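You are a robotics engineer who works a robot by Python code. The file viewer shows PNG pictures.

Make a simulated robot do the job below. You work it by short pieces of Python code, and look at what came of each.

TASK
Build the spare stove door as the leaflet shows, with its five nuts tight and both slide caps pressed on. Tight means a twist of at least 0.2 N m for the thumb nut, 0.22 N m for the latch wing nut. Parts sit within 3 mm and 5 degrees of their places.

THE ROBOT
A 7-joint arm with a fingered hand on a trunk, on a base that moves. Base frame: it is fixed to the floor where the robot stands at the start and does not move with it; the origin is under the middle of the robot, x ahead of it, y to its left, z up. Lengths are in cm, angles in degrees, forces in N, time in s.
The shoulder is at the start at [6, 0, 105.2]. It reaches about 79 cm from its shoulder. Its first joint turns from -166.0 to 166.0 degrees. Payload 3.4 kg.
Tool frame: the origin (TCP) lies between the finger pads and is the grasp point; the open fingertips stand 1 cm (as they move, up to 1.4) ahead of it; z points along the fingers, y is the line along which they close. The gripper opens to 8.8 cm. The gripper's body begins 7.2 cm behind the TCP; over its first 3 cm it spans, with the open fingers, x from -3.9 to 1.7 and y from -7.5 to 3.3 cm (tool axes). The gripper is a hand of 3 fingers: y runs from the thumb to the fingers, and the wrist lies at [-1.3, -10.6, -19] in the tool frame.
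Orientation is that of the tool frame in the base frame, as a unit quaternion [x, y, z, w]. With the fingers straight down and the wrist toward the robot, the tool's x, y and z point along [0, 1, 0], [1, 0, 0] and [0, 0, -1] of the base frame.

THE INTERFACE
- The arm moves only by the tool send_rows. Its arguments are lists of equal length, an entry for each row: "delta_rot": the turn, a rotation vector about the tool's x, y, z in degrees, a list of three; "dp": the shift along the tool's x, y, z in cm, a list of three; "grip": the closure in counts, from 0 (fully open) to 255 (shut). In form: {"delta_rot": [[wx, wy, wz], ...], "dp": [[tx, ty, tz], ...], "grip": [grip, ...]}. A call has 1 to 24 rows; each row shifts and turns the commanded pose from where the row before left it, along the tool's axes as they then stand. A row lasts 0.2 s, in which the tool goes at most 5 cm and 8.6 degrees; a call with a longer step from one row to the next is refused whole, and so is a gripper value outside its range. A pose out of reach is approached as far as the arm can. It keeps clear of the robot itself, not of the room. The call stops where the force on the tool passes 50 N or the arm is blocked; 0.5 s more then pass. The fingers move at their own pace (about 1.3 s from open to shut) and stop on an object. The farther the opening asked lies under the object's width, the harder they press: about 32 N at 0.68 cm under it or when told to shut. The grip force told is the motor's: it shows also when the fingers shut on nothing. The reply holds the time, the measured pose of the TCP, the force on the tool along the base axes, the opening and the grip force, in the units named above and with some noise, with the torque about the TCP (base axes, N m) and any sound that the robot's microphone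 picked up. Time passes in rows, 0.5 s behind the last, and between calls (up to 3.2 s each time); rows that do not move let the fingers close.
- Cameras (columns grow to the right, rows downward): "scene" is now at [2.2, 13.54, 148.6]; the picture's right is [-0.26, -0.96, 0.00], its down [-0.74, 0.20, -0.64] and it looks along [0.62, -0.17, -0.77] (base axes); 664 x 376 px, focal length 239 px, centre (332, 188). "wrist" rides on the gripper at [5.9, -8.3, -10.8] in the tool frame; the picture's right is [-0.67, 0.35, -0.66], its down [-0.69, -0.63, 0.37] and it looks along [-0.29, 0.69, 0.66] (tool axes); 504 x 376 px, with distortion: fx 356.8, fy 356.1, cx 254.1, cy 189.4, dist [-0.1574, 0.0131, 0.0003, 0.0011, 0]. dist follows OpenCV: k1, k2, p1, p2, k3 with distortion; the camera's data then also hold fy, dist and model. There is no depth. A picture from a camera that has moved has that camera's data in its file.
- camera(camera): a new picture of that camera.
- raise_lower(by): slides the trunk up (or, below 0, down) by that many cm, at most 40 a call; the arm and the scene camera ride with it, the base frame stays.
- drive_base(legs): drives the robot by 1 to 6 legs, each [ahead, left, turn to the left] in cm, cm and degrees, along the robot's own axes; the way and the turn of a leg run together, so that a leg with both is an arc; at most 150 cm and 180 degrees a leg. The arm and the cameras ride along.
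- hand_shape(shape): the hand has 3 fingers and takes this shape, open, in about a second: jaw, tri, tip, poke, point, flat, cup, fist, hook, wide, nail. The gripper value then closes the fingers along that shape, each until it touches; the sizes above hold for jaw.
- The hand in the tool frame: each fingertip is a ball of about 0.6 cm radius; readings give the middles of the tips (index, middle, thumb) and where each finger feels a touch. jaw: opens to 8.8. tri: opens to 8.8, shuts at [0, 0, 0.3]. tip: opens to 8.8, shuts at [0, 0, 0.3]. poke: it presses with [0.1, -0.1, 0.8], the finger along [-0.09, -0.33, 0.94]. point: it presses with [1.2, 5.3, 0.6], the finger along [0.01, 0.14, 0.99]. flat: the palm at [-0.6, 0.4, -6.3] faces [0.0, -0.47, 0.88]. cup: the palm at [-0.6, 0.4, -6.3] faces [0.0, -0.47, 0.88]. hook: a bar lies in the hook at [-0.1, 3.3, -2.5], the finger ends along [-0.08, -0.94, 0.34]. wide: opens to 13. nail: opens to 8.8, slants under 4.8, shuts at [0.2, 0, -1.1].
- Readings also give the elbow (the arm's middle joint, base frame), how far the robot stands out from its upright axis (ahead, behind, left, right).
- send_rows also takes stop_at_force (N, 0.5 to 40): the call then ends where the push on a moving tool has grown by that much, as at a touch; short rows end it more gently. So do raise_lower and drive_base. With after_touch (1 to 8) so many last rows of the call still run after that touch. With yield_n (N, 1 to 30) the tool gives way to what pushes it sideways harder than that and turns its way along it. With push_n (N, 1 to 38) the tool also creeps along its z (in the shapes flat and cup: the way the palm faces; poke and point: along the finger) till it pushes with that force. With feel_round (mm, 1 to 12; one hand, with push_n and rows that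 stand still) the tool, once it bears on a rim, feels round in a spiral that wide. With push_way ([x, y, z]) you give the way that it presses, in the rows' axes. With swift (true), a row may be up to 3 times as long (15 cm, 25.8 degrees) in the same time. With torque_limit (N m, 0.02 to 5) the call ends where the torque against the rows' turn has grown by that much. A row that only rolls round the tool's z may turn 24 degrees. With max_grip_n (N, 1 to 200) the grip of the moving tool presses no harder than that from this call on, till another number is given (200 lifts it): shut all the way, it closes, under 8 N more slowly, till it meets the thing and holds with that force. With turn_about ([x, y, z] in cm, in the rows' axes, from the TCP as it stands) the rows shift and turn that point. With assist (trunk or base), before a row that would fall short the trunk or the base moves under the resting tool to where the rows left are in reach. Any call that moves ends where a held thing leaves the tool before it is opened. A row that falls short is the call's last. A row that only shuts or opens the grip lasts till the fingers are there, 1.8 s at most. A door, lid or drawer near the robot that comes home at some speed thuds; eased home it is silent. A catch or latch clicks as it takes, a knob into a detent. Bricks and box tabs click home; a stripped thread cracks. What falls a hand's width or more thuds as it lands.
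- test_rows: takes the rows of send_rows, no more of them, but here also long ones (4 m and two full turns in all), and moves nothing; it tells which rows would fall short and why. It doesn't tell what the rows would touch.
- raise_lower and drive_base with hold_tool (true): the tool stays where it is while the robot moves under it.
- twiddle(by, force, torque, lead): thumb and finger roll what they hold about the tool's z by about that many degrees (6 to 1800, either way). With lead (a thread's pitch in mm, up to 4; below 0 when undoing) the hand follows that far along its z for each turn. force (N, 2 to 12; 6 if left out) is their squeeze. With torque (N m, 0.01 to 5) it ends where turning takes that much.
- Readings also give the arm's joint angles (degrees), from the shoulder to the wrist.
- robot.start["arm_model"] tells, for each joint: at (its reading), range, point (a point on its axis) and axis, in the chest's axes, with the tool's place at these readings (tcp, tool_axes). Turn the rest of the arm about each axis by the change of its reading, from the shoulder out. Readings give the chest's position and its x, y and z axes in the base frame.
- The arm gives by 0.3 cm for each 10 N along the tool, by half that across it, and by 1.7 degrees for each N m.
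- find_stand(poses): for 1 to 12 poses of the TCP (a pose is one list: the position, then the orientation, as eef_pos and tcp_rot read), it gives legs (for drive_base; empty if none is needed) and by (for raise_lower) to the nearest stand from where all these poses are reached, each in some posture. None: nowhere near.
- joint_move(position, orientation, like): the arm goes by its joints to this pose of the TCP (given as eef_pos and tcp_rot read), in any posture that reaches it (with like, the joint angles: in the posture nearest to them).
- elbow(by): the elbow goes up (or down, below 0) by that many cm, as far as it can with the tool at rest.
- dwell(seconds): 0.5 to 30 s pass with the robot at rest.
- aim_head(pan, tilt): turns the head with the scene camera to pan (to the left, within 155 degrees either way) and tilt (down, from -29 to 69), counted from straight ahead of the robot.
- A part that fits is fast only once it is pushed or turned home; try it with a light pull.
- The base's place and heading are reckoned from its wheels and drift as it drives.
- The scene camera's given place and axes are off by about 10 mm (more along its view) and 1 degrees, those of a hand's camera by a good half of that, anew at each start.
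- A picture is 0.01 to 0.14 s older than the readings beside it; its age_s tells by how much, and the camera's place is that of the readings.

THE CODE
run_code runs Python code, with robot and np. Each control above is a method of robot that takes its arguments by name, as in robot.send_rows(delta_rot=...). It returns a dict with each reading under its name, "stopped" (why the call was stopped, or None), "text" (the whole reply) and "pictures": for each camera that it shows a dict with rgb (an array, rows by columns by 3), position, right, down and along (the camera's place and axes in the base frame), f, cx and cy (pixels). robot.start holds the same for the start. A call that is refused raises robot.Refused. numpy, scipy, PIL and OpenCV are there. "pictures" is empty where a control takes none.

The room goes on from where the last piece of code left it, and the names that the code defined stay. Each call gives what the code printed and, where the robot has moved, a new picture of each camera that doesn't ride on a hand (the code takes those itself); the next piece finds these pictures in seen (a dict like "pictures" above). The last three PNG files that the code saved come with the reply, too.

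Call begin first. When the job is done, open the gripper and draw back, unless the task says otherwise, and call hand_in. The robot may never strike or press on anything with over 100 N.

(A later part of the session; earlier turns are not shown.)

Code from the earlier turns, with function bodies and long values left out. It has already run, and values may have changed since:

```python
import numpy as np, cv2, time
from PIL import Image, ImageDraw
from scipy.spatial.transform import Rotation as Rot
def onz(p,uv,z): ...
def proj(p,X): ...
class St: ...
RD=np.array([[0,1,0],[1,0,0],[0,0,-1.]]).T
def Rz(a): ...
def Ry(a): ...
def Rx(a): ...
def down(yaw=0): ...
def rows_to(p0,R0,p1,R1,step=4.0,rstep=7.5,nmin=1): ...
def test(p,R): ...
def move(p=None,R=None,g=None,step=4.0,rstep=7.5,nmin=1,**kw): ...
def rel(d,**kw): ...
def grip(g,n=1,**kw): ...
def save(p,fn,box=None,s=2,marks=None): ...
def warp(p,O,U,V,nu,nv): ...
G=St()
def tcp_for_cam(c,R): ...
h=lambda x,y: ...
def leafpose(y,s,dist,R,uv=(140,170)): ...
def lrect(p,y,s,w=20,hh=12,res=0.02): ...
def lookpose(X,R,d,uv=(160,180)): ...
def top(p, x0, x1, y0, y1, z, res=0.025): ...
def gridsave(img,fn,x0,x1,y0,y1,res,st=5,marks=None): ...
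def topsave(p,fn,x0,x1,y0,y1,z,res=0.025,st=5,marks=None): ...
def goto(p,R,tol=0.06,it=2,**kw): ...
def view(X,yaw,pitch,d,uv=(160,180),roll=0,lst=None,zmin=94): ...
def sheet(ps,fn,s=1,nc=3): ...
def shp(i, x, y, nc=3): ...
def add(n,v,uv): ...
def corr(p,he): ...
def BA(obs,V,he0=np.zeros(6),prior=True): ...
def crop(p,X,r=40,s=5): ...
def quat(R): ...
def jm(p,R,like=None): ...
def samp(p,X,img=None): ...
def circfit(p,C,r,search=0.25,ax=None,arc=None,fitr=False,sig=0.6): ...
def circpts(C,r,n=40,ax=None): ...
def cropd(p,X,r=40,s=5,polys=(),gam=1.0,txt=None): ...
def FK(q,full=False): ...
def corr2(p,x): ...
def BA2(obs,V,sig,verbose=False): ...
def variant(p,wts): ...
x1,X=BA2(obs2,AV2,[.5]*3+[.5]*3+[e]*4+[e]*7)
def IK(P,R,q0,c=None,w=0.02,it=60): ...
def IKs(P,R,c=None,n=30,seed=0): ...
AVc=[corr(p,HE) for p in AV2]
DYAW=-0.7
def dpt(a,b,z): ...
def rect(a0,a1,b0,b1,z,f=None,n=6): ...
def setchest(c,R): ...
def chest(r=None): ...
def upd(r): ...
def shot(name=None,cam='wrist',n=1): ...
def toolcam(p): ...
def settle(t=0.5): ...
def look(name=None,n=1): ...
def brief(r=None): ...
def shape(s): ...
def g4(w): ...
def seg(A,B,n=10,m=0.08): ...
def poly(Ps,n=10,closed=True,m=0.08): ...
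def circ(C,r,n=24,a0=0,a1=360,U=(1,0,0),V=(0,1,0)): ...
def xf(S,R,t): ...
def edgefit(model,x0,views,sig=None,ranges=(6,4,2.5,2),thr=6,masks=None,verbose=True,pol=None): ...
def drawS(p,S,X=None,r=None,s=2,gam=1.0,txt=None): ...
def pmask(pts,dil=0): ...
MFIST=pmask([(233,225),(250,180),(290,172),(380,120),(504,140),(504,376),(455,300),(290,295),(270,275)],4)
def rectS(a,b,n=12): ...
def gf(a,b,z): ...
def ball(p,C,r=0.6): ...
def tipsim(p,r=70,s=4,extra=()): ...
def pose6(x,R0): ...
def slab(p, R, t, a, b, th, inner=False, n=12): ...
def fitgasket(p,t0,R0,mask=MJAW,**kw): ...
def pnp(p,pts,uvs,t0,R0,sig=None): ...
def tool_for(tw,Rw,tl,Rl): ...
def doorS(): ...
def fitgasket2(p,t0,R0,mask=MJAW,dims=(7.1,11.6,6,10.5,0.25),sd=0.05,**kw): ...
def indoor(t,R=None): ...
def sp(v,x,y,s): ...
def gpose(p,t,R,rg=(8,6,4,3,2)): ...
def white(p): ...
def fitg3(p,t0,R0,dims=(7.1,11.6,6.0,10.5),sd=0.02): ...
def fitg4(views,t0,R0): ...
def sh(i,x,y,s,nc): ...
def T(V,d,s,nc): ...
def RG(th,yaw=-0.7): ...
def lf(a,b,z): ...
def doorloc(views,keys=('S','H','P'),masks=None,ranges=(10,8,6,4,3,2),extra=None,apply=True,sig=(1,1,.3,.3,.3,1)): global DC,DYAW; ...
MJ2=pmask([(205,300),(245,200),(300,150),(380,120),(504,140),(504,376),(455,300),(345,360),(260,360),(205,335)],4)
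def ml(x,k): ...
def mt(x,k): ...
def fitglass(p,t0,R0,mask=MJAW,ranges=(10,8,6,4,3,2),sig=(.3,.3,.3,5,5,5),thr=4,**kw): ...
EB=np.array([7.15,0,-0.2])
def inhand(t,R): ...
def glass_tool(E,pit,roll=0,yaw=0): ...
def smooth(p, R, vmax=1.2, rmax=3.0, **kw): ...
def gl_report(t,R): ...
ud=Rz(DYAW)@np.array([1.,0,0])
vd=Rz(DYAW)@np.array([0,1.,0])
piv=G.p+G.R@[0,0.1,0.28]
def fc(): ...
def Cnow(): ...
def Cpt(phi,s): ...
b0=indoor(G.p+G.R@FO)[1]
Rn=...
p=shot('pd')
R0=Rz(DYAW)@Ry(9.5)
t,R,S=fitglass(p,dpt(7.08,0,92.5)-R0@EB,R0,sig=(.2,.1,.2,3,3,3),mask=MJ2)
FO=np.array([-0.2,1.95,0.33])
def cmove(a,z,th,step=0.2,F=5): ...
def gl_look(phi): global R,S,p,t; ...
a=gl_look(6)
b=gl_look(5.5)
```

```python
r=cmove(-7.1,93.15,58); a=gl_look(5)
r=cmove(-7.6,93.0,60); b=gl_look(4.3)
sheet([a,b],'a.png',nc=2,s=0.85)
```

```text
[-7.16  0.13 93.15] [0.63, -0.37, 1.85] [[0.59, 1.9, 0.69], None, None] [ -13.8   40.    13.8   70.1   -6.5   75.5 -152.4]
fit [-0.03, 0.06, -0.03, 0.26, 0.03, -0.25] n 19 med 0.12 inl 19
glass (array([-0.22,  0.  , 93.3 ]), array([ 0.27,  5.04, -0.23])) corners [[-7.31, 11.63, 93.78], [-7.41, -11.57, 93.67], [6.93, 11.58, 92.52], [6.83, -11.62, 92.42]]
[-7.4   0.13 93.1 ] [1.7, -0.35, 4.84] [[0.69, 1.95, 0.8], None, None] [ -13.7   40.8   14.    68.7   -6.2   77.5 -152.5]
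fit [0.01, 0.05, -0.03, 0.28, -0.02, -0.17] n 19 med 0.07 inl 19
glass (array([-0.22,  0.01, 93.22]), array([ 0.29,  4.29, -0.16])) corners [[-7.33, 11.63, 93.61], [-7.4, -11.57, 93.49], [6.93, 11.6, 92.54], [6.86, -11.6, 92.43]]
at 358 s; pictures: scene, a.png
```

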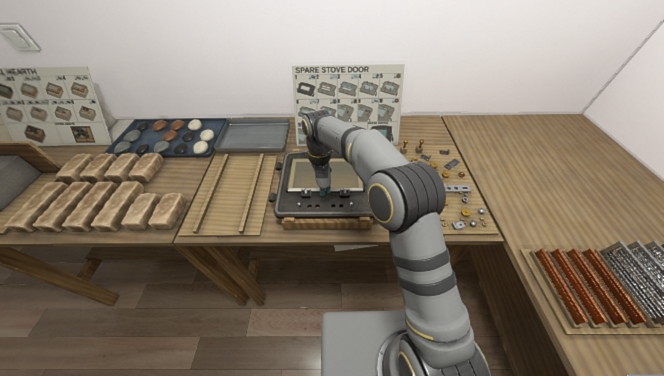

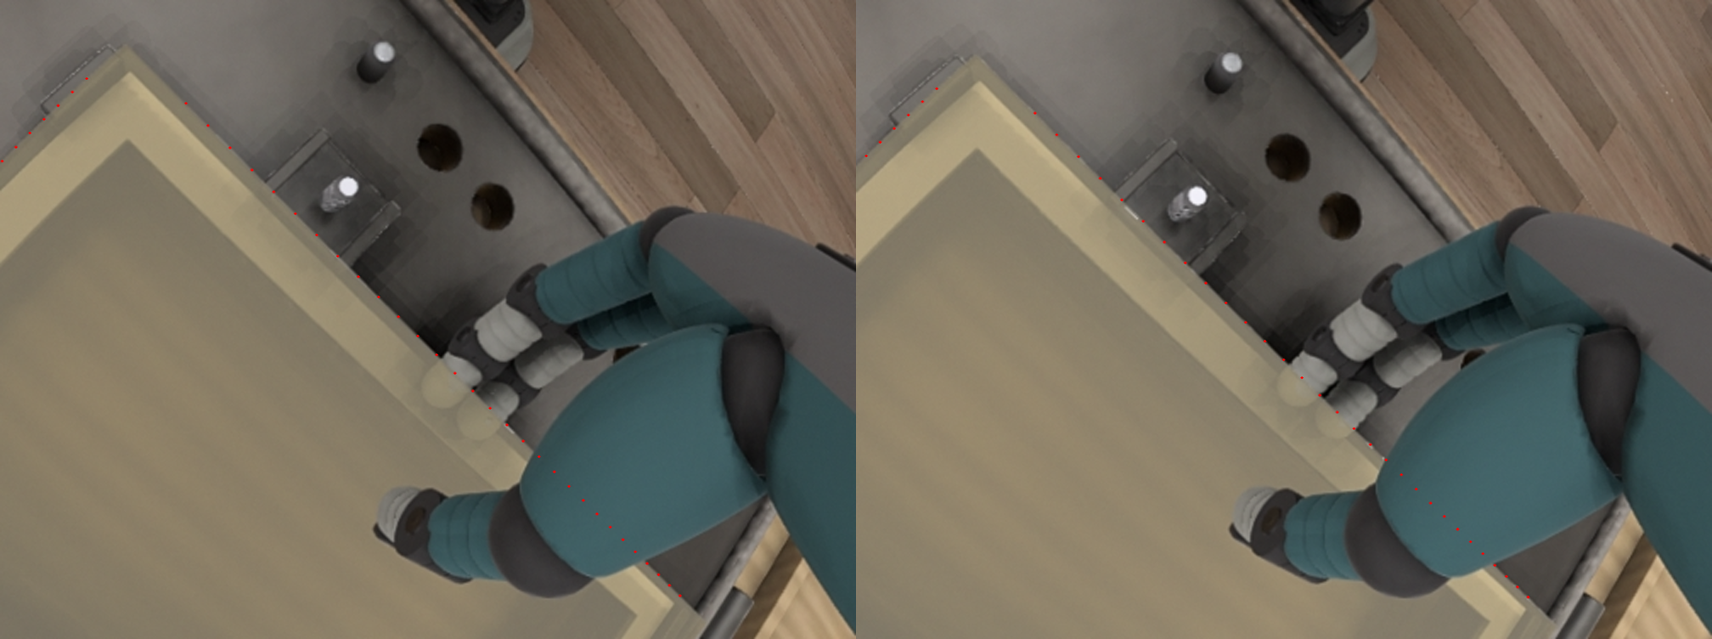

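```python
r=cmove(-7.5,93.3,60,F=8)
r=cmove(-7.85,93.25,60,step=0.12); a=gl_look(3.6)
r=cmove(-8.4,93.1,60,step=0.12); print(G.r['text'][-200:]); b=gl_look(3)
sheet([a,b],'a.png',nc=2,s=0.85)
```

```text
[-7.64 -0.04 93.09] [-0.85, 0.27, -1.17] [[0.58, 1.68, 0.22], [-0.82, 1.68, 0.41], None] [ -13.7   40.8   14.    69.    -6.2   77.7 -152.8]
[-7.73  0.16 93.45] [0.14, 0.07, -0.26] None [ -13.8   40.3   14.1   69.1   -6.1   77.9 -152.1]
fit [0.35, 0.2, -0.02, 0.2, -0.11, 0.03] n 19 med 0.34 inl 17
glass (array([ 0.12,  0.21, 93.15]), array([0.2 , 3.49, 0.04])) corners [[-7.03, 11.8, 93.43], [-7.02, -11.39, 93.34], [7.24, 11.82, 92.56], [7.25, -11.38, 92.47]]
[-8.43  0.08 93.13] [0.06, 0.02, 0.15] None [ -13.7   38.9   14.3   72.    -6.1   76.5 -152.3]
.16, -8.17, -0.1]
stands out: [56.4, 26.8, 27.6, 27.6]
chest position: [-0.14, -7.74, 105.22]
chest axes: [[1.0, 0.0023, 0.0], [-0.0023, 1.0, -0.0009], [0.0, 0.0009, 1.0]]
head pan, tilt: [-0.1, 50.1]
fit [-0.1, -0.02, 0.01, -0.09, -0.03, 0.15] n 18 med 0.27 inl 18
glass (array([ 0.02,  0.21, 93.1 ]), array([-0.09,  2.97,  0.15])) corners [[-7.17, 11.79, 93.25], [-7.1, -11.41, 93.29], [7.11, 11.83, 92.51], [7.18, -11.37, 92.55]]
at 363 s; pictures: scene, a.png
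```

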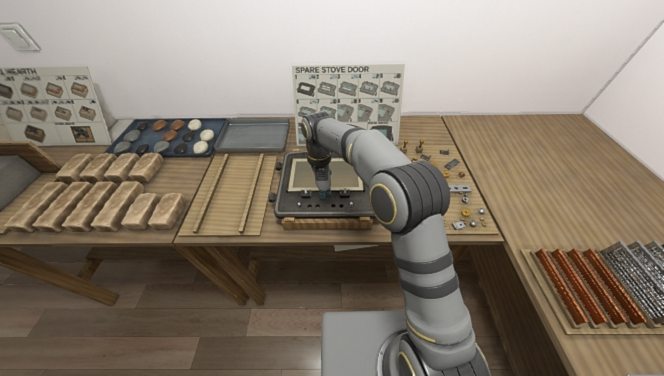

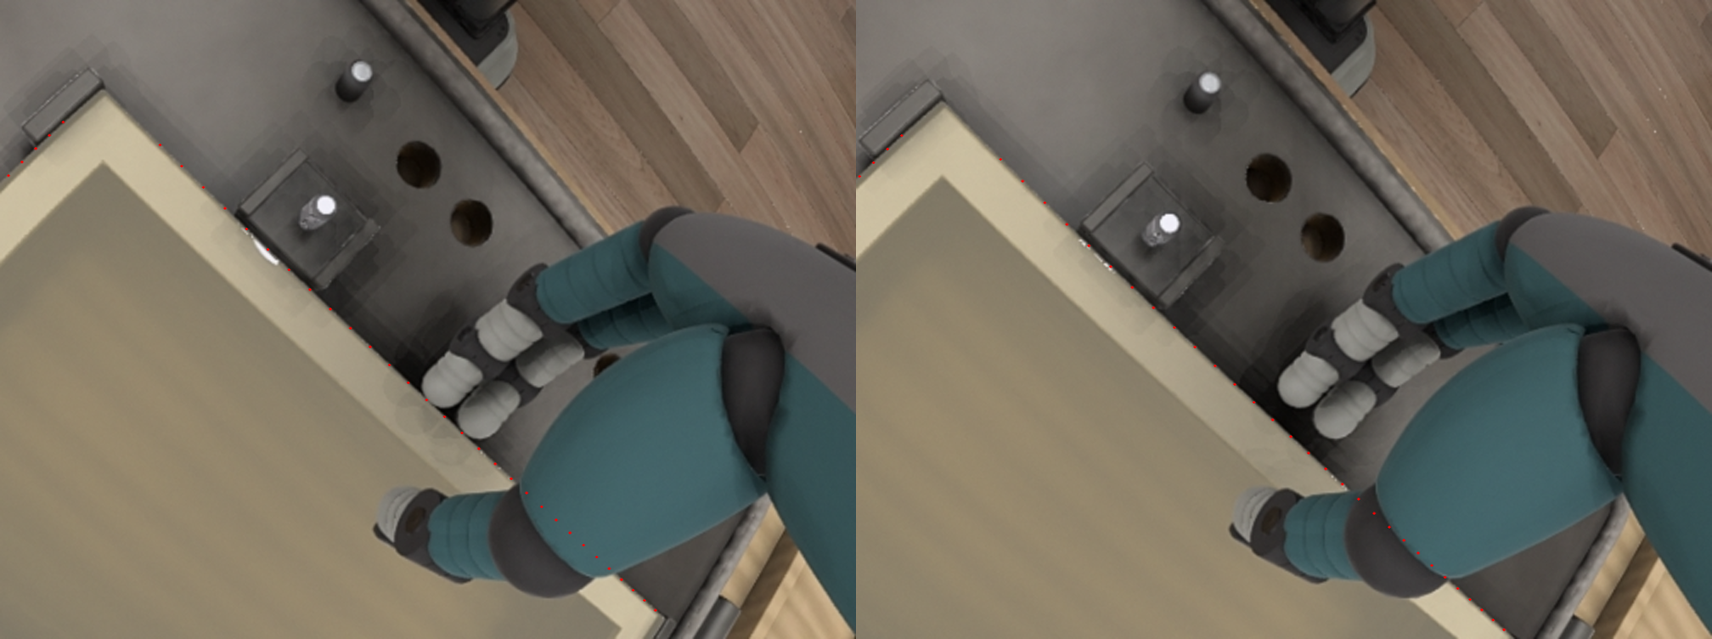

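```python
rel([-0.5,0,3],step=0.7); move([42,10,112],RG(50)); brief()
jm([42,8,112],down(0),[-15,5,0,100,0,50,10])
shape('fist')
CV=[]
view([53,17,92.5],20,-8,25,lst=CV,zmin=98)
view([53,2,92.5],-20,-5,25,lst=CV,zmin=98)
view([64,10,92.5],10,0,27,lst=CV,zmin=98)
Rw=Rz(DYAW)
def m(x,k): return slab(CV[k],pose6(x,Rw),dpt(0,0,92.65)+x[:3],7.15,11.6,0.4,n=30)
sheet([drawS(p,None,gam=0.75) for k,p in enumerate(CV)],'a.png',nc=2,s=0.85)
ims=[cropd(CV[v],dpt(a,b,92.7),35,7,[rect(-7.15,7.15,-11.6,11.6,92.85)],0.7) for v,a,b in [(0,-7,11),(0,-7.2,6),(1,-7,-11),(1,-7.2,-6),(2,7,6),(2,7,11)]]
sheet(ims,'b.png')
```

```text
p [ 42.16  10.08 111.89] | ft_force: [-0.3, -0.1, 0.4] | torque: [-0.02, 0.0, 0.02] | finger_gap: 2.77 | finger_force: 0.1 | fingertips: [[0.52, 1.92, 0.28], [-0.93, 1.9, 0.33], [0.04, -1.99, 0.14]] | joint angles: [-13.8, 6.4, 18.3, 85.6, -3.4, 85.6, -147.1] | joints allow a turn about the tool's z of: [130.0, -50.0]
p [ 42.17   8.08 112.02] | ft_force: [-0.2, 0.0, 0.7] | torque: [0.0, 0.02, 0.0] | finger_gap: 2.77 | finger_force: 0.1 | fingertips: [[0.52, 1.92, 0.28], [-0.93, 1.9, 0.33], [0.04, -1.99, 0.14]] | joint angles: [-5.8, -12.4, 20.4, 108.6, -15.3, 50.4, 33.5]
0 [53, 17, 92.5] 20 -8 [ 46.83  10.83 100.38] [-7.2, 0.4, 16.8, 121.5, -13.0, 13.6, 15.5]
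1 [53, 2, 92.5] -20 -5 [ 44.97   1.1  101.47] [-2.4, -6.4, 19.9, 125.0, -44.8, 36.5, 74.1]
2 [64, 10, 92.5] 10 0 [ 57.15   5.19 103.21] [7.6, 20.5, 26.0, 89.5, -19.4, 36.1, 16.5]
at 378 s; pictures: scene, a.png, b.png
```

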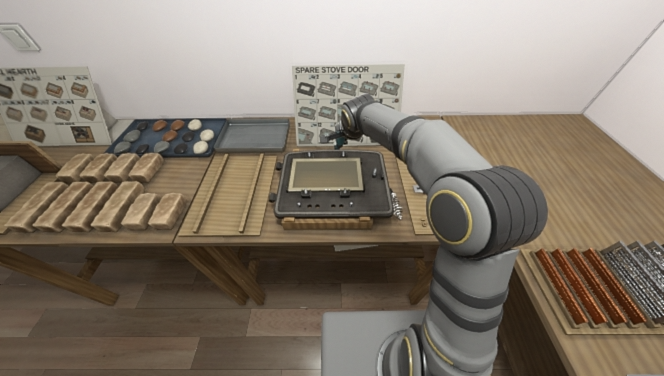

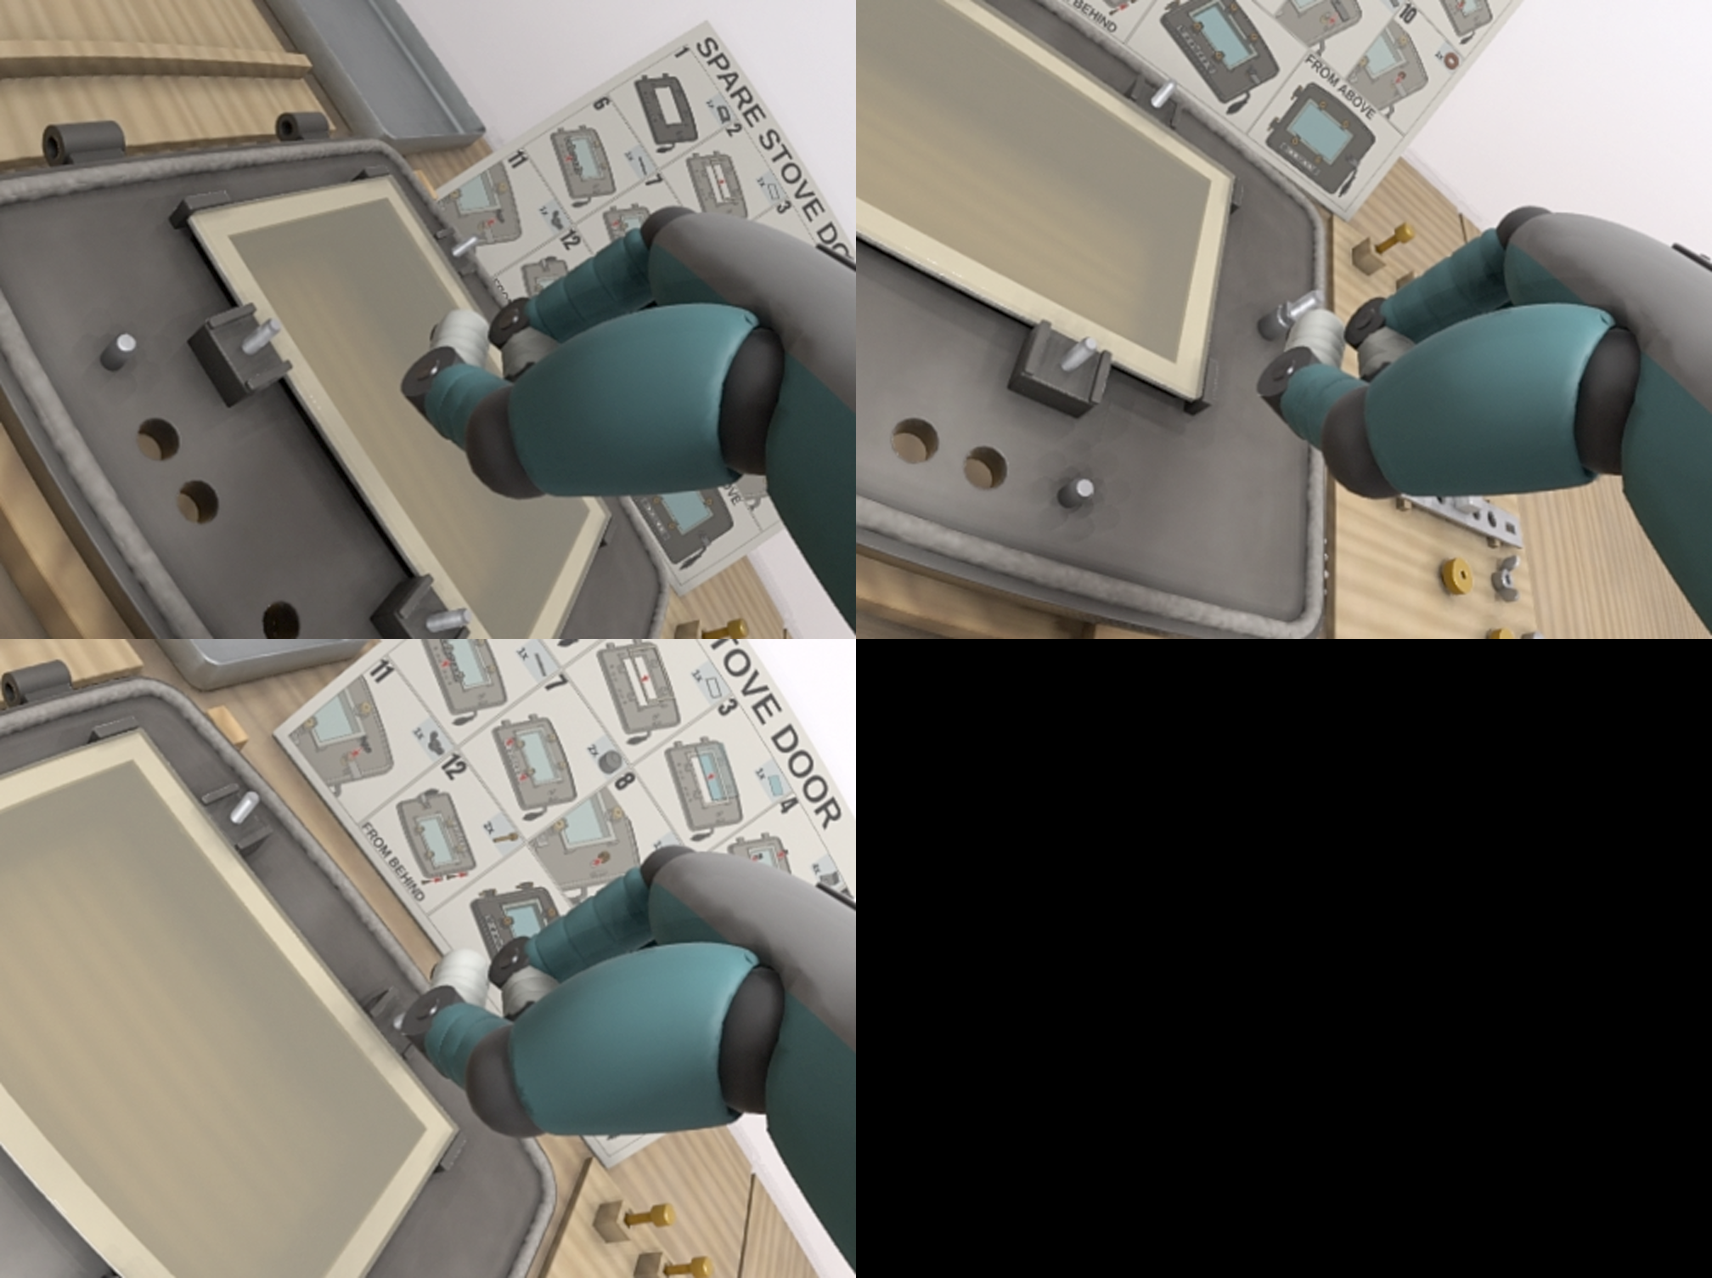

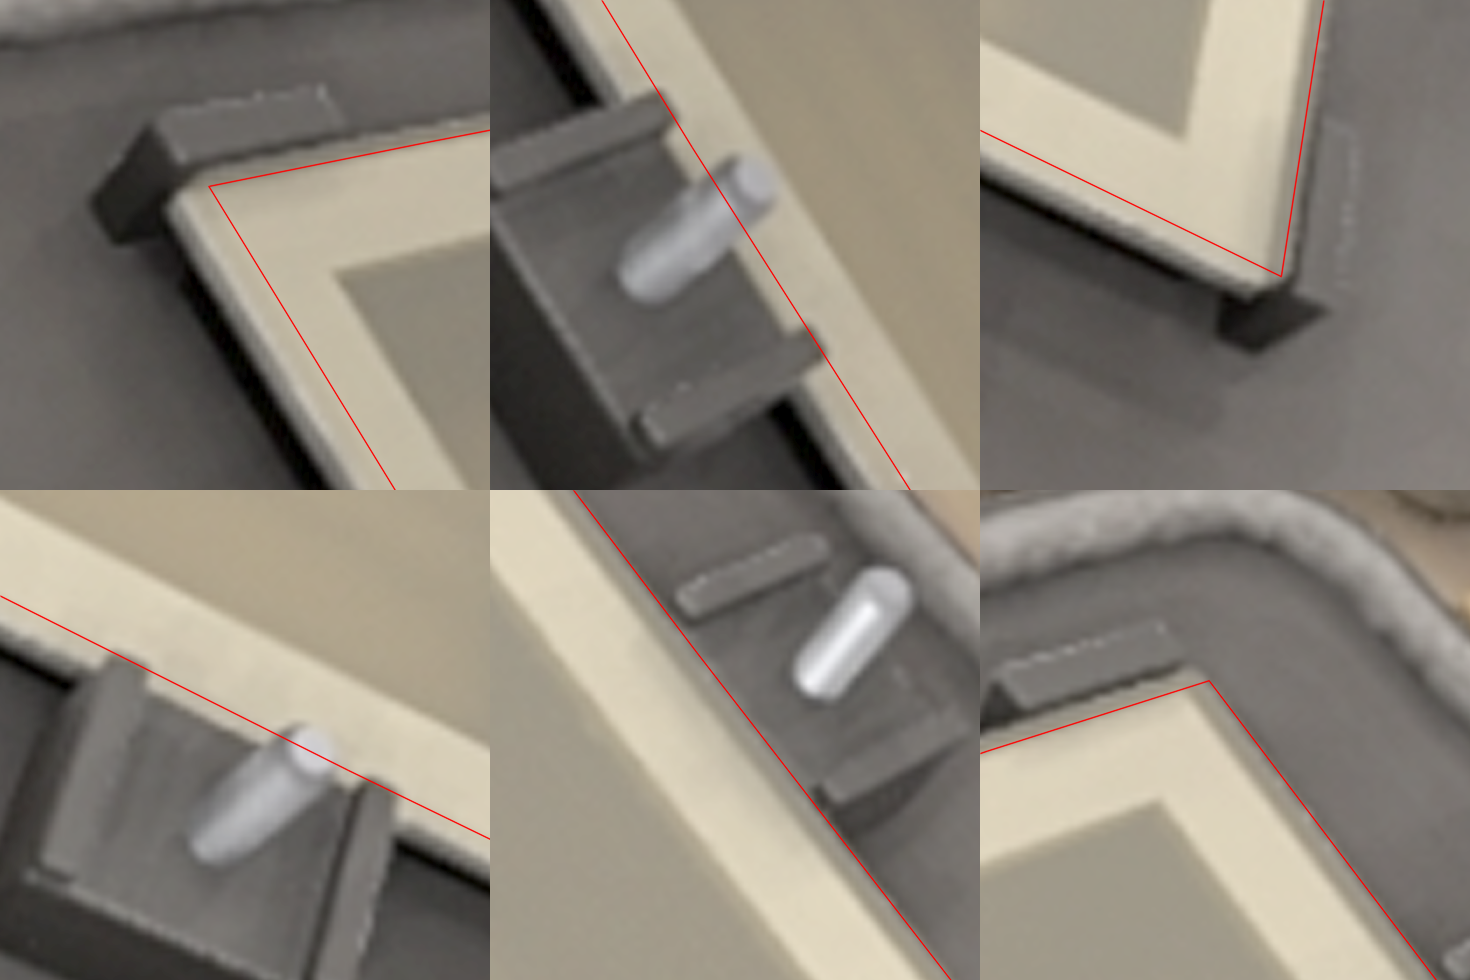

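```python
move([40,-25,112],down(-30))
upd(robot.aim_head(pan=-10,tilt=69)); s=shot(cam='scene'); save(s,'a.png',s=2.2)
R_=Rz(-100)@Ry(5)@RD
t_=np.array([38,-28,104]); print(test(t_,R_)[:100]); move(t_,R_); p=look('base'); save(p,'b.png',s=2.2); print(p['position'],p['along'],G.q)
```

```text
every row is in reach
fingertips at the last pose, as now bent (base frame): [[38.6, -27.8, 108.9], 
[ 45.67 -21.69 115.17] [-0.39 -0.58 -0.71] [ 41.9   1.4  23.3 108.7 -34.9  68.8  94.2]
at 385 s; pictures: scene, a.png, b.png
```

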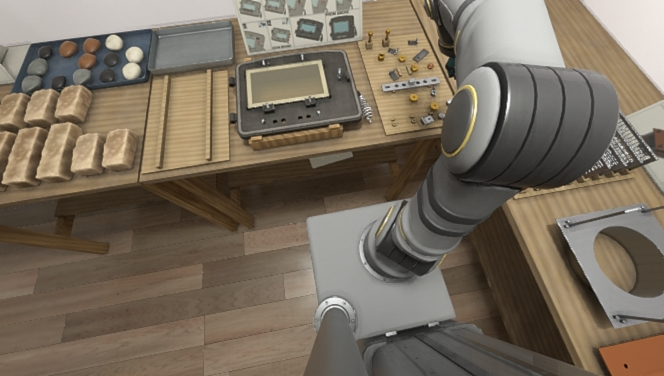

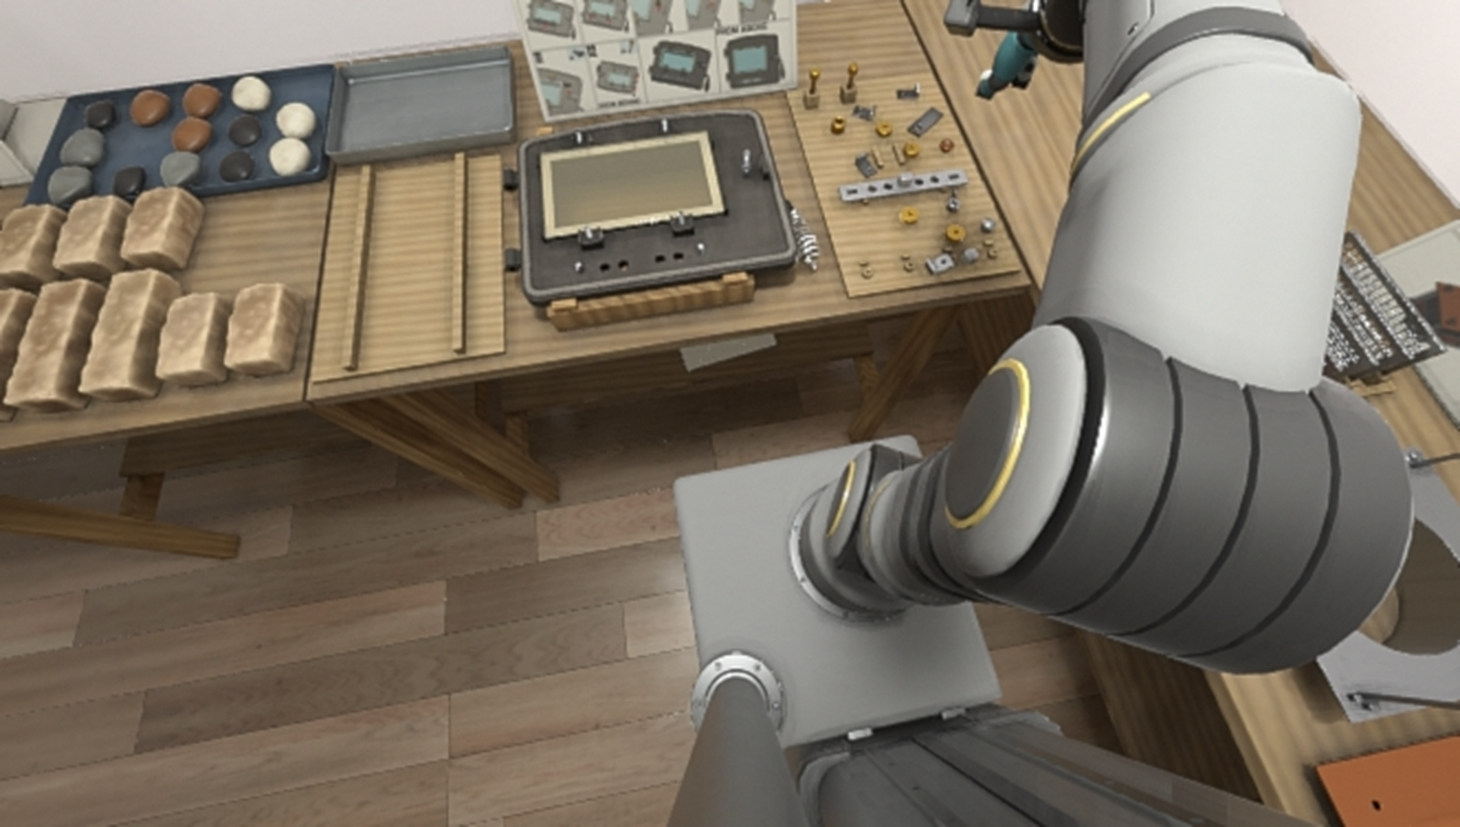

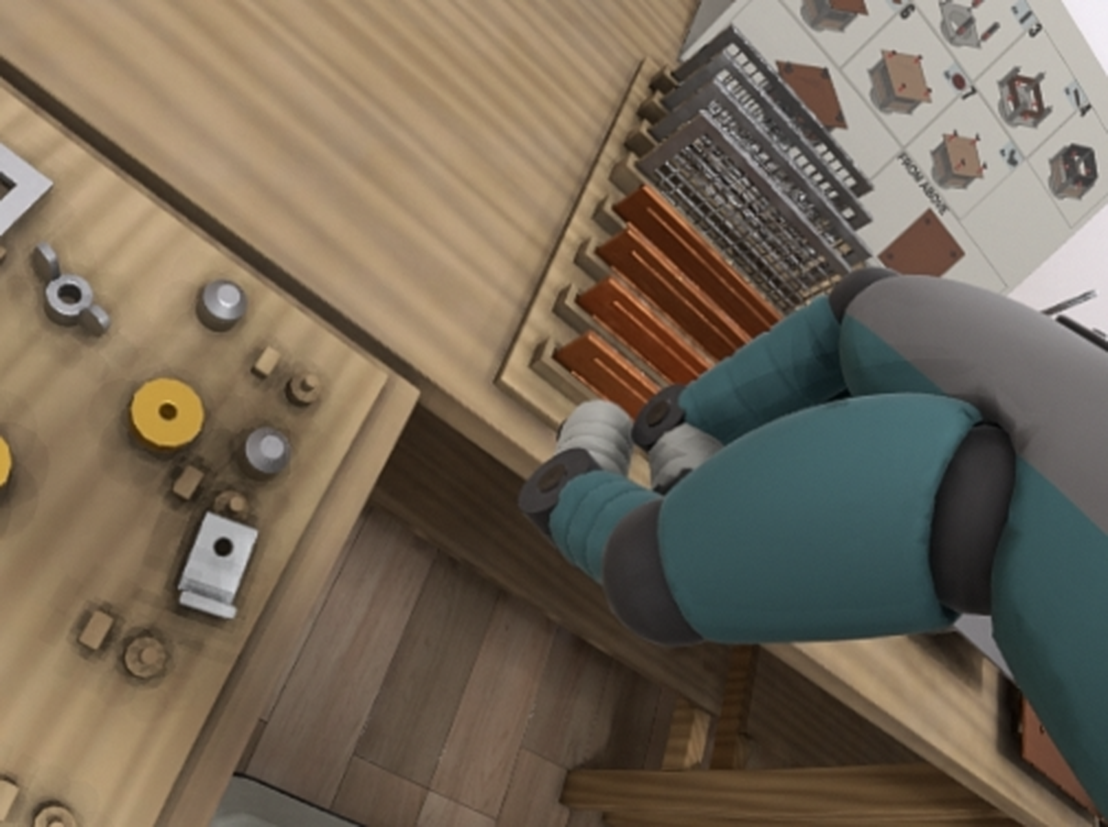

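```python
for n,uv,z in [('footR',(860,437),0),('footL',(555,500),0),('footL2',(520,508),0),('plat',(676,480),89.9),('plat2',(915,436),89.9),('side',(1205,675),85)]: print(n,onz(s,np.array(uv)/2.2,z))
def clipS(p,R,t,d):
    # origin: hole centre on the plate's underside; +x runs from the hole to the tab
    w,e,L,th,H,tt,rh=d
    c=R.T@(p['position']-t); S=[circ([0,0,th],rh,12)]
    for sg in(-1,1):
        S.append(seg([-e,sg*w,th],[L-tt,sg*w,th],8)); 
    S.append(seg([-e,-w,th],[-e,w,th],6))
    S.append(seg([L,-w,H],[L,w,H],6)); S.append(seg([L-tt,-w,H],[L-tt,w,H],6))
    for sg in(-1,1):
        S.append(seg([L if c[0]<L else L-tt,sg*w,th],[L if c[0]<L else L-tt,sg*w,H],4,0.2))
    return xf(np.concatenate(S),R,t)
def clippoly(R,t,d):
    w,e,L,th,H,tt,rh=d
    P=[np.array([[L-tt,-w,th],[-e,-w,th],[-e,w,th],[L-tt,w,th],[L-tt,w,H],[L-tt,-w,H],[L-tt,-w,th]]),np.array([[L-tt,-w,H],[L,-w,H],[L,w,H],[L-tt,w,H]]),circpts([0,0,th],rh),np.array([[L,-w,H],[L,-w,0],[-e,-w,0],[-e,w,0],[L,w,0],[L,w,H]])]
    return [q@R.T+t for q in P]
CD=np.array([0.95,0.95,2.25,0.25,1.45,0.25,0.34])
KP={}
for n,vs,yw in [('K2',(1,2,3,8),-25),('K3',(1,2,3,8),-100),('K4',(1,2,8),-105)]:
    t0=X[n]-[0,0,0.25]
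    print(n,[onz(AVc[v],proj(AVc[v],X[n]),86.2) for v in vs][0])
    KP[n]=(t0,yw,vs)
ims=[]
for n,(t0,yw,vs) in KP.items():
    im=top(AVc[1],t0[0]-4,t0[0]+4,t0[1]-4,t0[1]+4,86.22,0.02); ims.append(im)
t0=X['K1']; ims.append(top(AVc[0],t0[0]-4,t0[0]+4,t0[1]-4,t0[1]+4,86.6,0.02))
sheet(ims,'c.png',nc=4)
```

```text
footR [ 42.44 -39.1    0.  ]
footL [38.94 50.03  0.  ]
footL2 [38.34 59.76  0.  ]
plat [14.88 10.34 89.9 ]
plat2 [ 15.32 -16.98  89.9 ]
side [-13.98 -41.15  85.  ]
K2 [ 60.05 -25.45  86.2 ]
K3 [ 72.31 -27.57  86.2 ]
K4 [ 74.83 -35.63  86.2 ]
at 385 s; pictures: c.png
```

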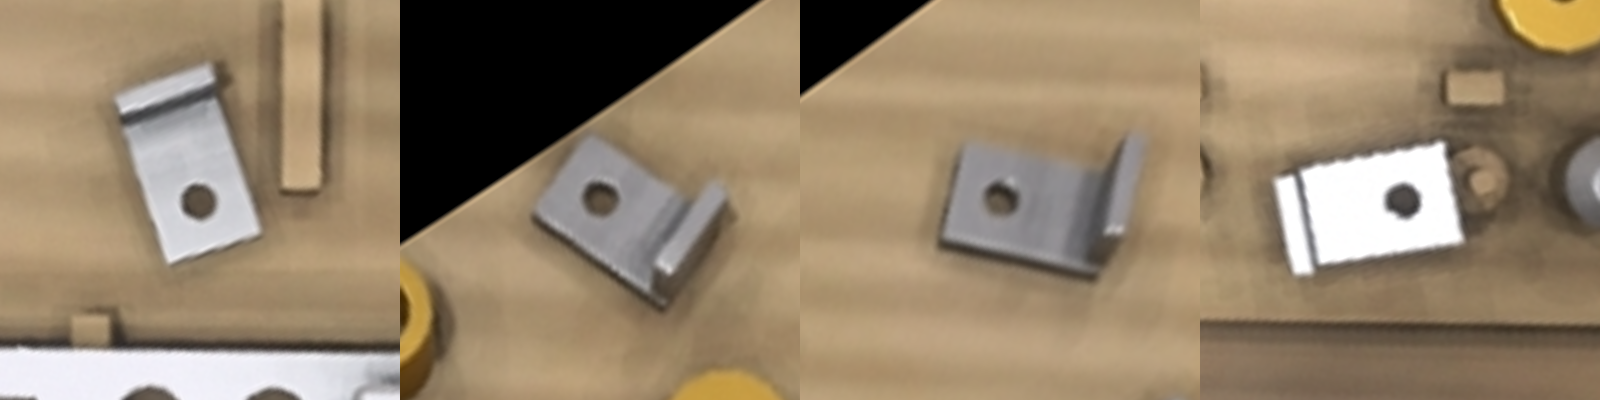

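```python
def fitclip(views,t0,R0,sig=(.5,.5,.05,.01,.01,8),sd=1e-4,masks=None,ranges=(6,4,3,2),piv=(0,0,0),thr=8):
    piv=np.array(piv,float); pw=t0+R0@piv
    def m(x,k):
        R=pose6(x,R0); return clipS(views[k],R,pw+x[:3]-R@piv,CD+x[6:])
    x=edgefit(m,np.zeros(13),views,masks=masks or [MFIST]*len(views),sig=list(sig)+[sd]*7,ranges=ranges,thr=thr)
    R=pose6(x,R0); return pw+x[:3]-R@piv,R,CD+x[6:]
ims=[];KP={}
t_,R_,d=fitclip([AVc[v] for v in (1,2,3,8)],X['K2']-[0,0,.25],Rz(19),sig=(.5,.5,.3,.01,.01,8),sd=0.2); print(t_,d); CD=d.copy()
for n,vs,yw in [('K2',(1,2,3,8),19),('K3',(1,2,3,8),-125),('K4',(1,2,8),-101),('K1',(0,4,5,6),100)]:
    R0=Rz(yw)@Ry(10 if n=='K1' else 0)
    t_,R_,d=fitclip([AVc[v] for v in vs],X[n]-R0@[0,0,CD[3]],R0,sig=(.5,.5,.3)+((5,5,8) if n=='K1' else (.01,.01,8)))
    KP[n]=(t_,R_); print(n,t_,Rot.from_matrix(R_).as_euler('ZYX',degrees=True))
    ims+=[cropd(AVc[v],t_+R_@[0.7,0,0.4],36,5,clippoly(R_,t_,CD)) for v in vs[:3]]
sheet(ims,'a.png',nc=4)
upd(robot.aim_head(pan=-10,tilt=55))
move([40,-20,110],down(-30))
r=upd(robot.drive_base(legs=[[12,-1,0]])); print(r['robot x, y, heading'],r['stopped']); settle(); print(G.c[0])
```

```text
fit [0.0, -0.0, -0.04, -0.0, -0.0, -0.42, 0.04, 0.04, 0.01, 0.03, -0.05, 0.16, 0.01] n 213 med 0.26 inl 205
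[ 60.05 -25.45  85.92] [0.99 0.99 2.26 0.28 1.4  0.41 0.35]
fit [0.0, -0.0, -0.02, -0.0, -0.0, -0.42, 0.0, 0.0, 0.0, 0.0, -0.0, 0.0, 0.0] n 213 med 0.26 inl 205
K2 [ 60.05 -25.45  85.92] [18.58  0.   -0.  ]
fit [0.02, -0.04, -0.03, 0.0, -0.0, -0.16, 0.0, -0.0, 0.0, 0.0, -0.0, 0.0, -0.0] n 212 med 0.32 inl 196
K3 [ 72.31 -27.61  85.93] [-125.16    0.      0.  ]
fit [0.06, -0.06, -0.08, 0.0, -0.0, -2.63, 0.0, -0.0, -0.0, 0.0, -0.0, 0.0, -0.0] n 146 med 0.32 inl 137
K4 [ 74.85 -35.67  85.89] [-103.63    0.      0.  ]
fit [0.02, -0.04, -0.01, -5.06, -0.55, 1.23, 0.0, 0.0, -0.0, 0.0, -0.0, -0.0, -0.0] n 212 med 0.32 inl 199
K1 [ 41.33 -30.72  86.54] [101.32  15.07   0.4 ]
(chest moved) [11.61 -1.13 -0.06]
[11.86, -9.05, -0.1] None
[ 11.54  -8.84 105.18]
at 390 s; pictures: scene, a.png
```

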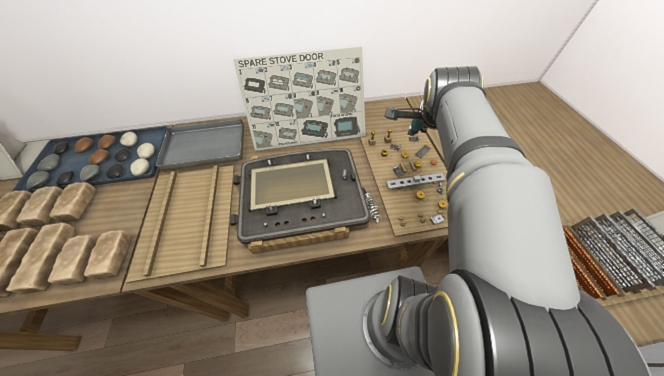

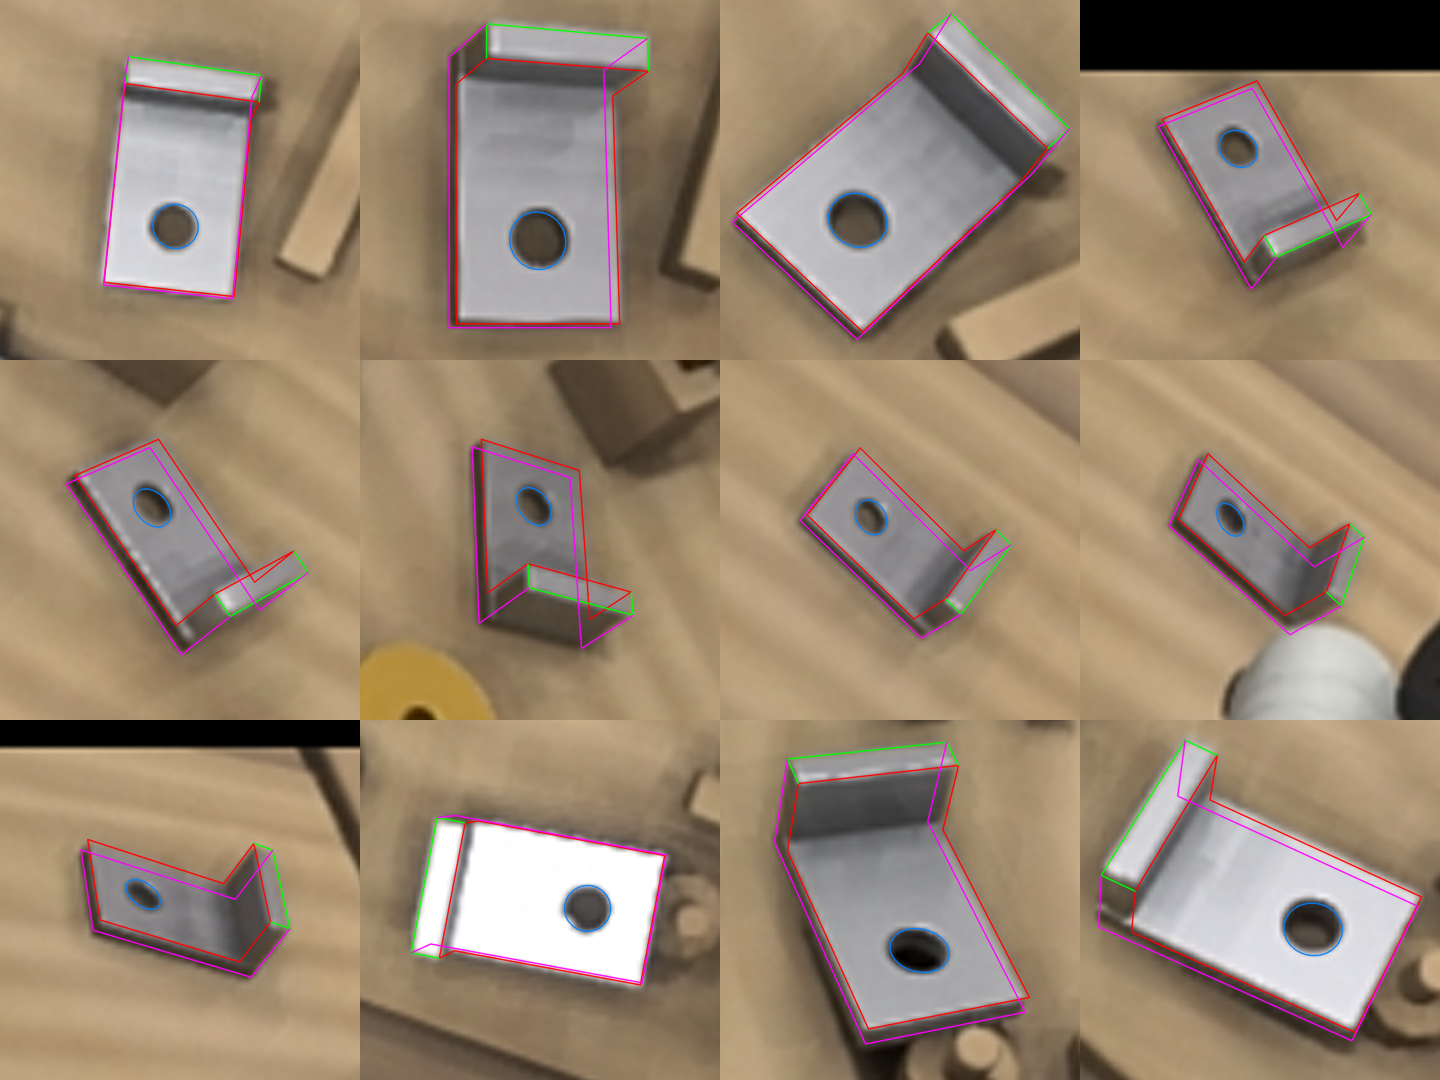

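```python
CV=[]
view([53,14,92],10,10,27,lst=CV,zmin=100)
view([53,6,92],-25,10,27,lst=CV,zmin=100)
view([55,8,92],70,5,30,lst=CV,zmin=100)
S=doorloc(CV,keys=('H','P','S'))
sheet([drawS(p,S) for p in CV],'a.png',nc=3,s=0.55)
CD=np.array([0.99,1.0,2.25,0.29,1.4,0.4,0.35])
GC=np.array([2.05,0,0.95])   # ball-centre line in the clip
RC=np.array([[-1,0,0],[0,1,0],[0,0,-1.]]).T  # tool axes in the clip frame
TIPZ=np.array([0,0,0.28])
def clip_tool(t,R):
    Rt=R@RC; return t+R@GC-Rt@TIPZ,Rt
def studclip(i,z=92.9):
    a,b={1:(-8.4,6),2:(-8.4,-6),3:(8.4,6),4:(8.4,-6)}[i]
    return dpt(a,b,z),Rz(DYAW+(0 if a<0 else 180))
def best(P,R,c=None):
    o=IKs(P,R,c,n=10)
    return (round(o[0][0]),o[0][1].round(0),o[0][2].round(0)) if o else None
for n in KP: print(n,best(*clip_tool(*KP[n])))
for i in (1,2,3,4): print(i,best(*clip_tool(*studclip(i))))
```

```text
0 [53, 14, 92] 10 10 [ 48.19   9.54 104.07] [7.0, -14.7, 35.6, 120.4, -0.4, 46.2, 20.0]
1 [53, 6, 92] -25 10 [ 46.34   5.28 103.94] [19.5, -23.9, 45.6, 124.1, -4.6, 55.7, 53.4]
2 [55, 8, 92] 70 5 [ 55.13  -0.97 105.95] [-2.0, 3.2, -4.0, 102.8, 33.8, 67.0, -83.7]
fit [0.02, 0.06, -0.04, -0.08, -0.0, 0.1] n 273 med 0.32 inl 257
door [58.37 10.19 -0.05] -0.6227958733075183
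K2 (19, array([  38.,   66.,   25.,   46.,    4.,   96., -131.]), array([ 38., -23., 113.]))
K3 (61, array([ 22.,  42.,   3.,  86., -34.,  20.,  45.]), array([ 36., -16., 122.]))
K4 (54, array([ 33.,  59.,   3.,  56.,  16.,  31., -29.]), array([ 38., -22., 116.]))
K1 (24, array([ 42.,  24.,  24., 121., 140., -73.,   1.]), array([ 29., -17., 128.]))
1 (39, array([-18.,  18.,   4., 108.,  46.,  48., -98.]), array([ 28.,  -5., 129.]))
2 (31, array([ -10.,   13.,   -7.,  116.,   47.,   58., -114.]), array([ 27.,  -8., 130.]))
3 None
4 (28, array([-35.,  47., -14.,  64., -23.,  87., 119.]), array([ 36.,   3., 120.]))
at 399 s; pictures: scene, a.png
```

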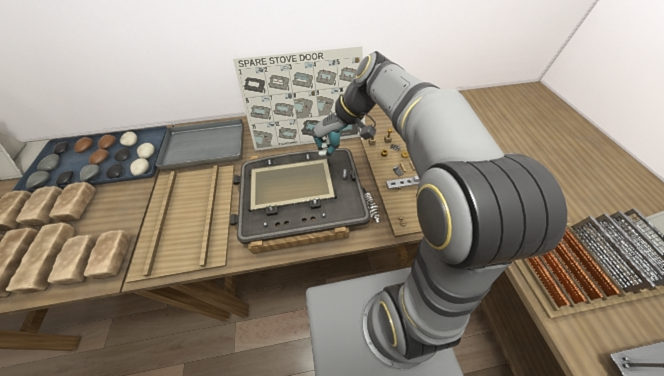

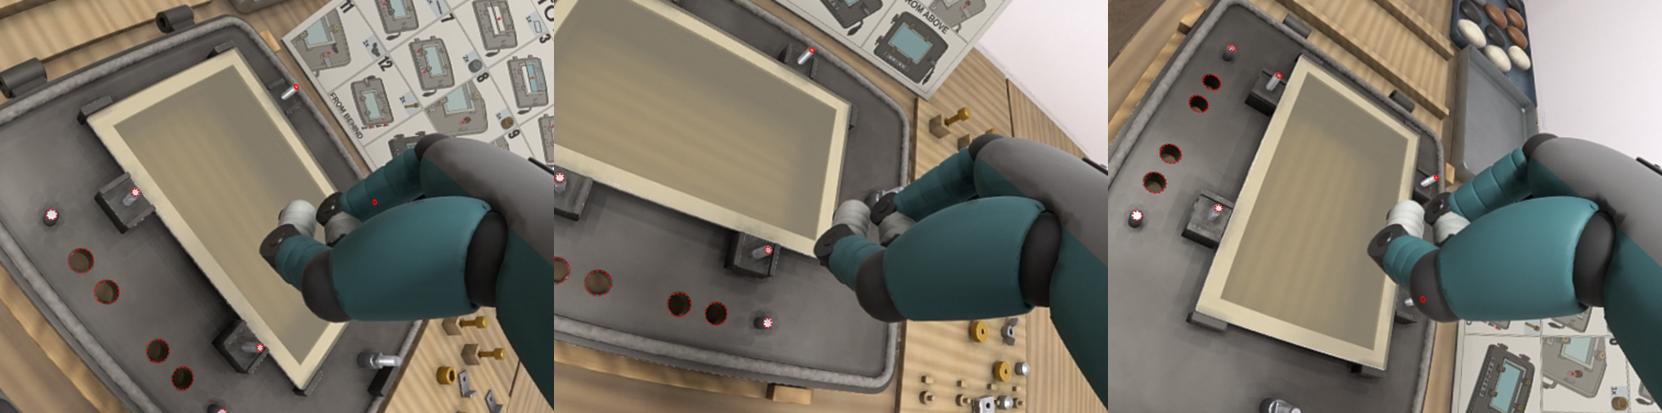

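```python
def handmask(p,pad=0.1):
    q=toolcam(p); f=np.array(p['rd']['fingertips'],float); sh_=p['rd']['shape']; m=np.zeros((376,504),np.uint8)
    chains=[]
    if sh_=='nail':
        chains.append([(f[2],.65),(f[2]+[0,-2.0,-0.45],.75),(f[2]+[0.4,-1.9,-3.3],.9),(f[2]+[1,-.5,-7],1.5)])
        chains.append([(f[0],.62),(f[0]+[0,1.4,-0.1],.62),(f[0]+[0,2.6,-2.1],.7),([0.5,2.4,-6.5],.9)])
    else:
        chains.append([(f[2],.65),(f[2]+[0.15,-0.85,-1.75],.75),(f[2]+[0.5,-1.3,-4.6],1.0),(f[2]+[1,-.5,-8],1.6)])
        chains.append([(f[0],.62),(f[0]+[0,0.85,-1.15],.62),(f[0]+[0,1.5,-3.2],.7),([0.5,2.4,-6.5],.9)])
    if sh_=='jaw': chains.append([(f[1],.62),(f[1]+[0,1.2,-0.9],.62),(f[1]+[0,2.3,-3.0],.7),([-0.9,2.4,-6.5],.9)])
    for ch_ in chains:
        for (A,ra),(B,rb) in zip(ch_[:-1],ch_[1:]):
            P=np.r_[proj(q,ball(q,A,ra+pad)),proj(q,ball(q,B,rb+pad))]
            cv2.fillConvexPoly(m,cv2.convexHull(np.clip(P,-2000,2000).astype(np.int32)),1)
    return (m>0)|pmask([(312,270),(305,225),(300,180),(380,120),(504,140),(504,376),(455,300),(345,335)])
def showmask(p,m,im,X,r,s):
    u,v=proj(p,X); M=np.array([[s,0,r*s-u*s],[0,s,r*s-v*s]],float)
    mm=cv2.warpAffine(m.astype(np.uint8),M,im.shape[:2]); c,_=cv2.findContours(mm,cv2.RETR_LIST,cv2.CHAIN_APPROX_NONE); cv2.drawContours(im,c,-1,(255,255,0),1); return im
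def clipview(p,t,R,r=70,s=4,mask=False):
    im=cropd(p,t+R@[0.8,0,0.3],r,s,clippoly(R,t,CD))
    return showmask(p,handmask(p),im,t+R@[0.8,0,0.3],r,s) if mask else im
def tofree(z=104):
    if G.p[2]<z: rel([0,0,z-G.p[2]],step=3)
def goq(P,R,like=None):
    q=IKs(P,R,n=10)[0][1] if like is None else IK(P,R,like)[0]
    return jm(P,R,q)
SH=np.array([0.17,0.07,-0.05])
t_,R_=KP['K4']; t_=t_+SH; t_[2]=85.88
Pt,Rt=clip_tool(t_,R_)
shape('tip')
goq(Pt+[-4,2,14],Rt,[33,45,3,70,10,40,-25])
goto(Pt+[0,0,2.5],Rt,g=160,step=2.5); p=look('k',n=2); brief()
t_,R_,_=fitclip([p],t_,R_,sig=(.5,.5,.01,.01,.01,5),masks=[handmask(p)])
sheet([clipview(p,t_,R_,100,4,True)],'a.png',nc=1)
```

```text
p [ 70.64 -35.49 100.97] | ft_force: [-0.5, 0.3, 0.3] | torque: [0.0, -0.04, -0.01] | finger_gap: 8.31 | finger_force: 0.2 | fingertips: [[0.01, 4.88, 0.19], [-0.77, -0.37, -3.95], [0.0, -5.0, 0.1]] | joint angles: [32.9, 37.1, 2.9, 66.6, 13.2, 41.4, -24.7]
p [ 74.51 -37.59  89.46] | ft_force: [-0.2, -0.5, -0.8] | mean force: [-0.03, 0.05, -0.06] | torque: [-0.03, -0.02, -0.01] | finger_gap: 3.32 | finger_force: 0.2 | fingertips: [[0.09, 2.18, 0.28], [-0.77, -0.37, -3.95], [0.03, -2.35, 0.27]] | joint angles: [32.8, 56.6, 3.8, 55.1, 13.7, 33.6, -27.1]
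fit [-0.01, -0.04, -0.0, 0.0, 0.0, 1.0, -0.0, -0.0, -0.0, -0.0, 0.0, 0.0, -0.0] n 52 med 0.25 inl 51
at 406 s; pictures: scene, a.png
```

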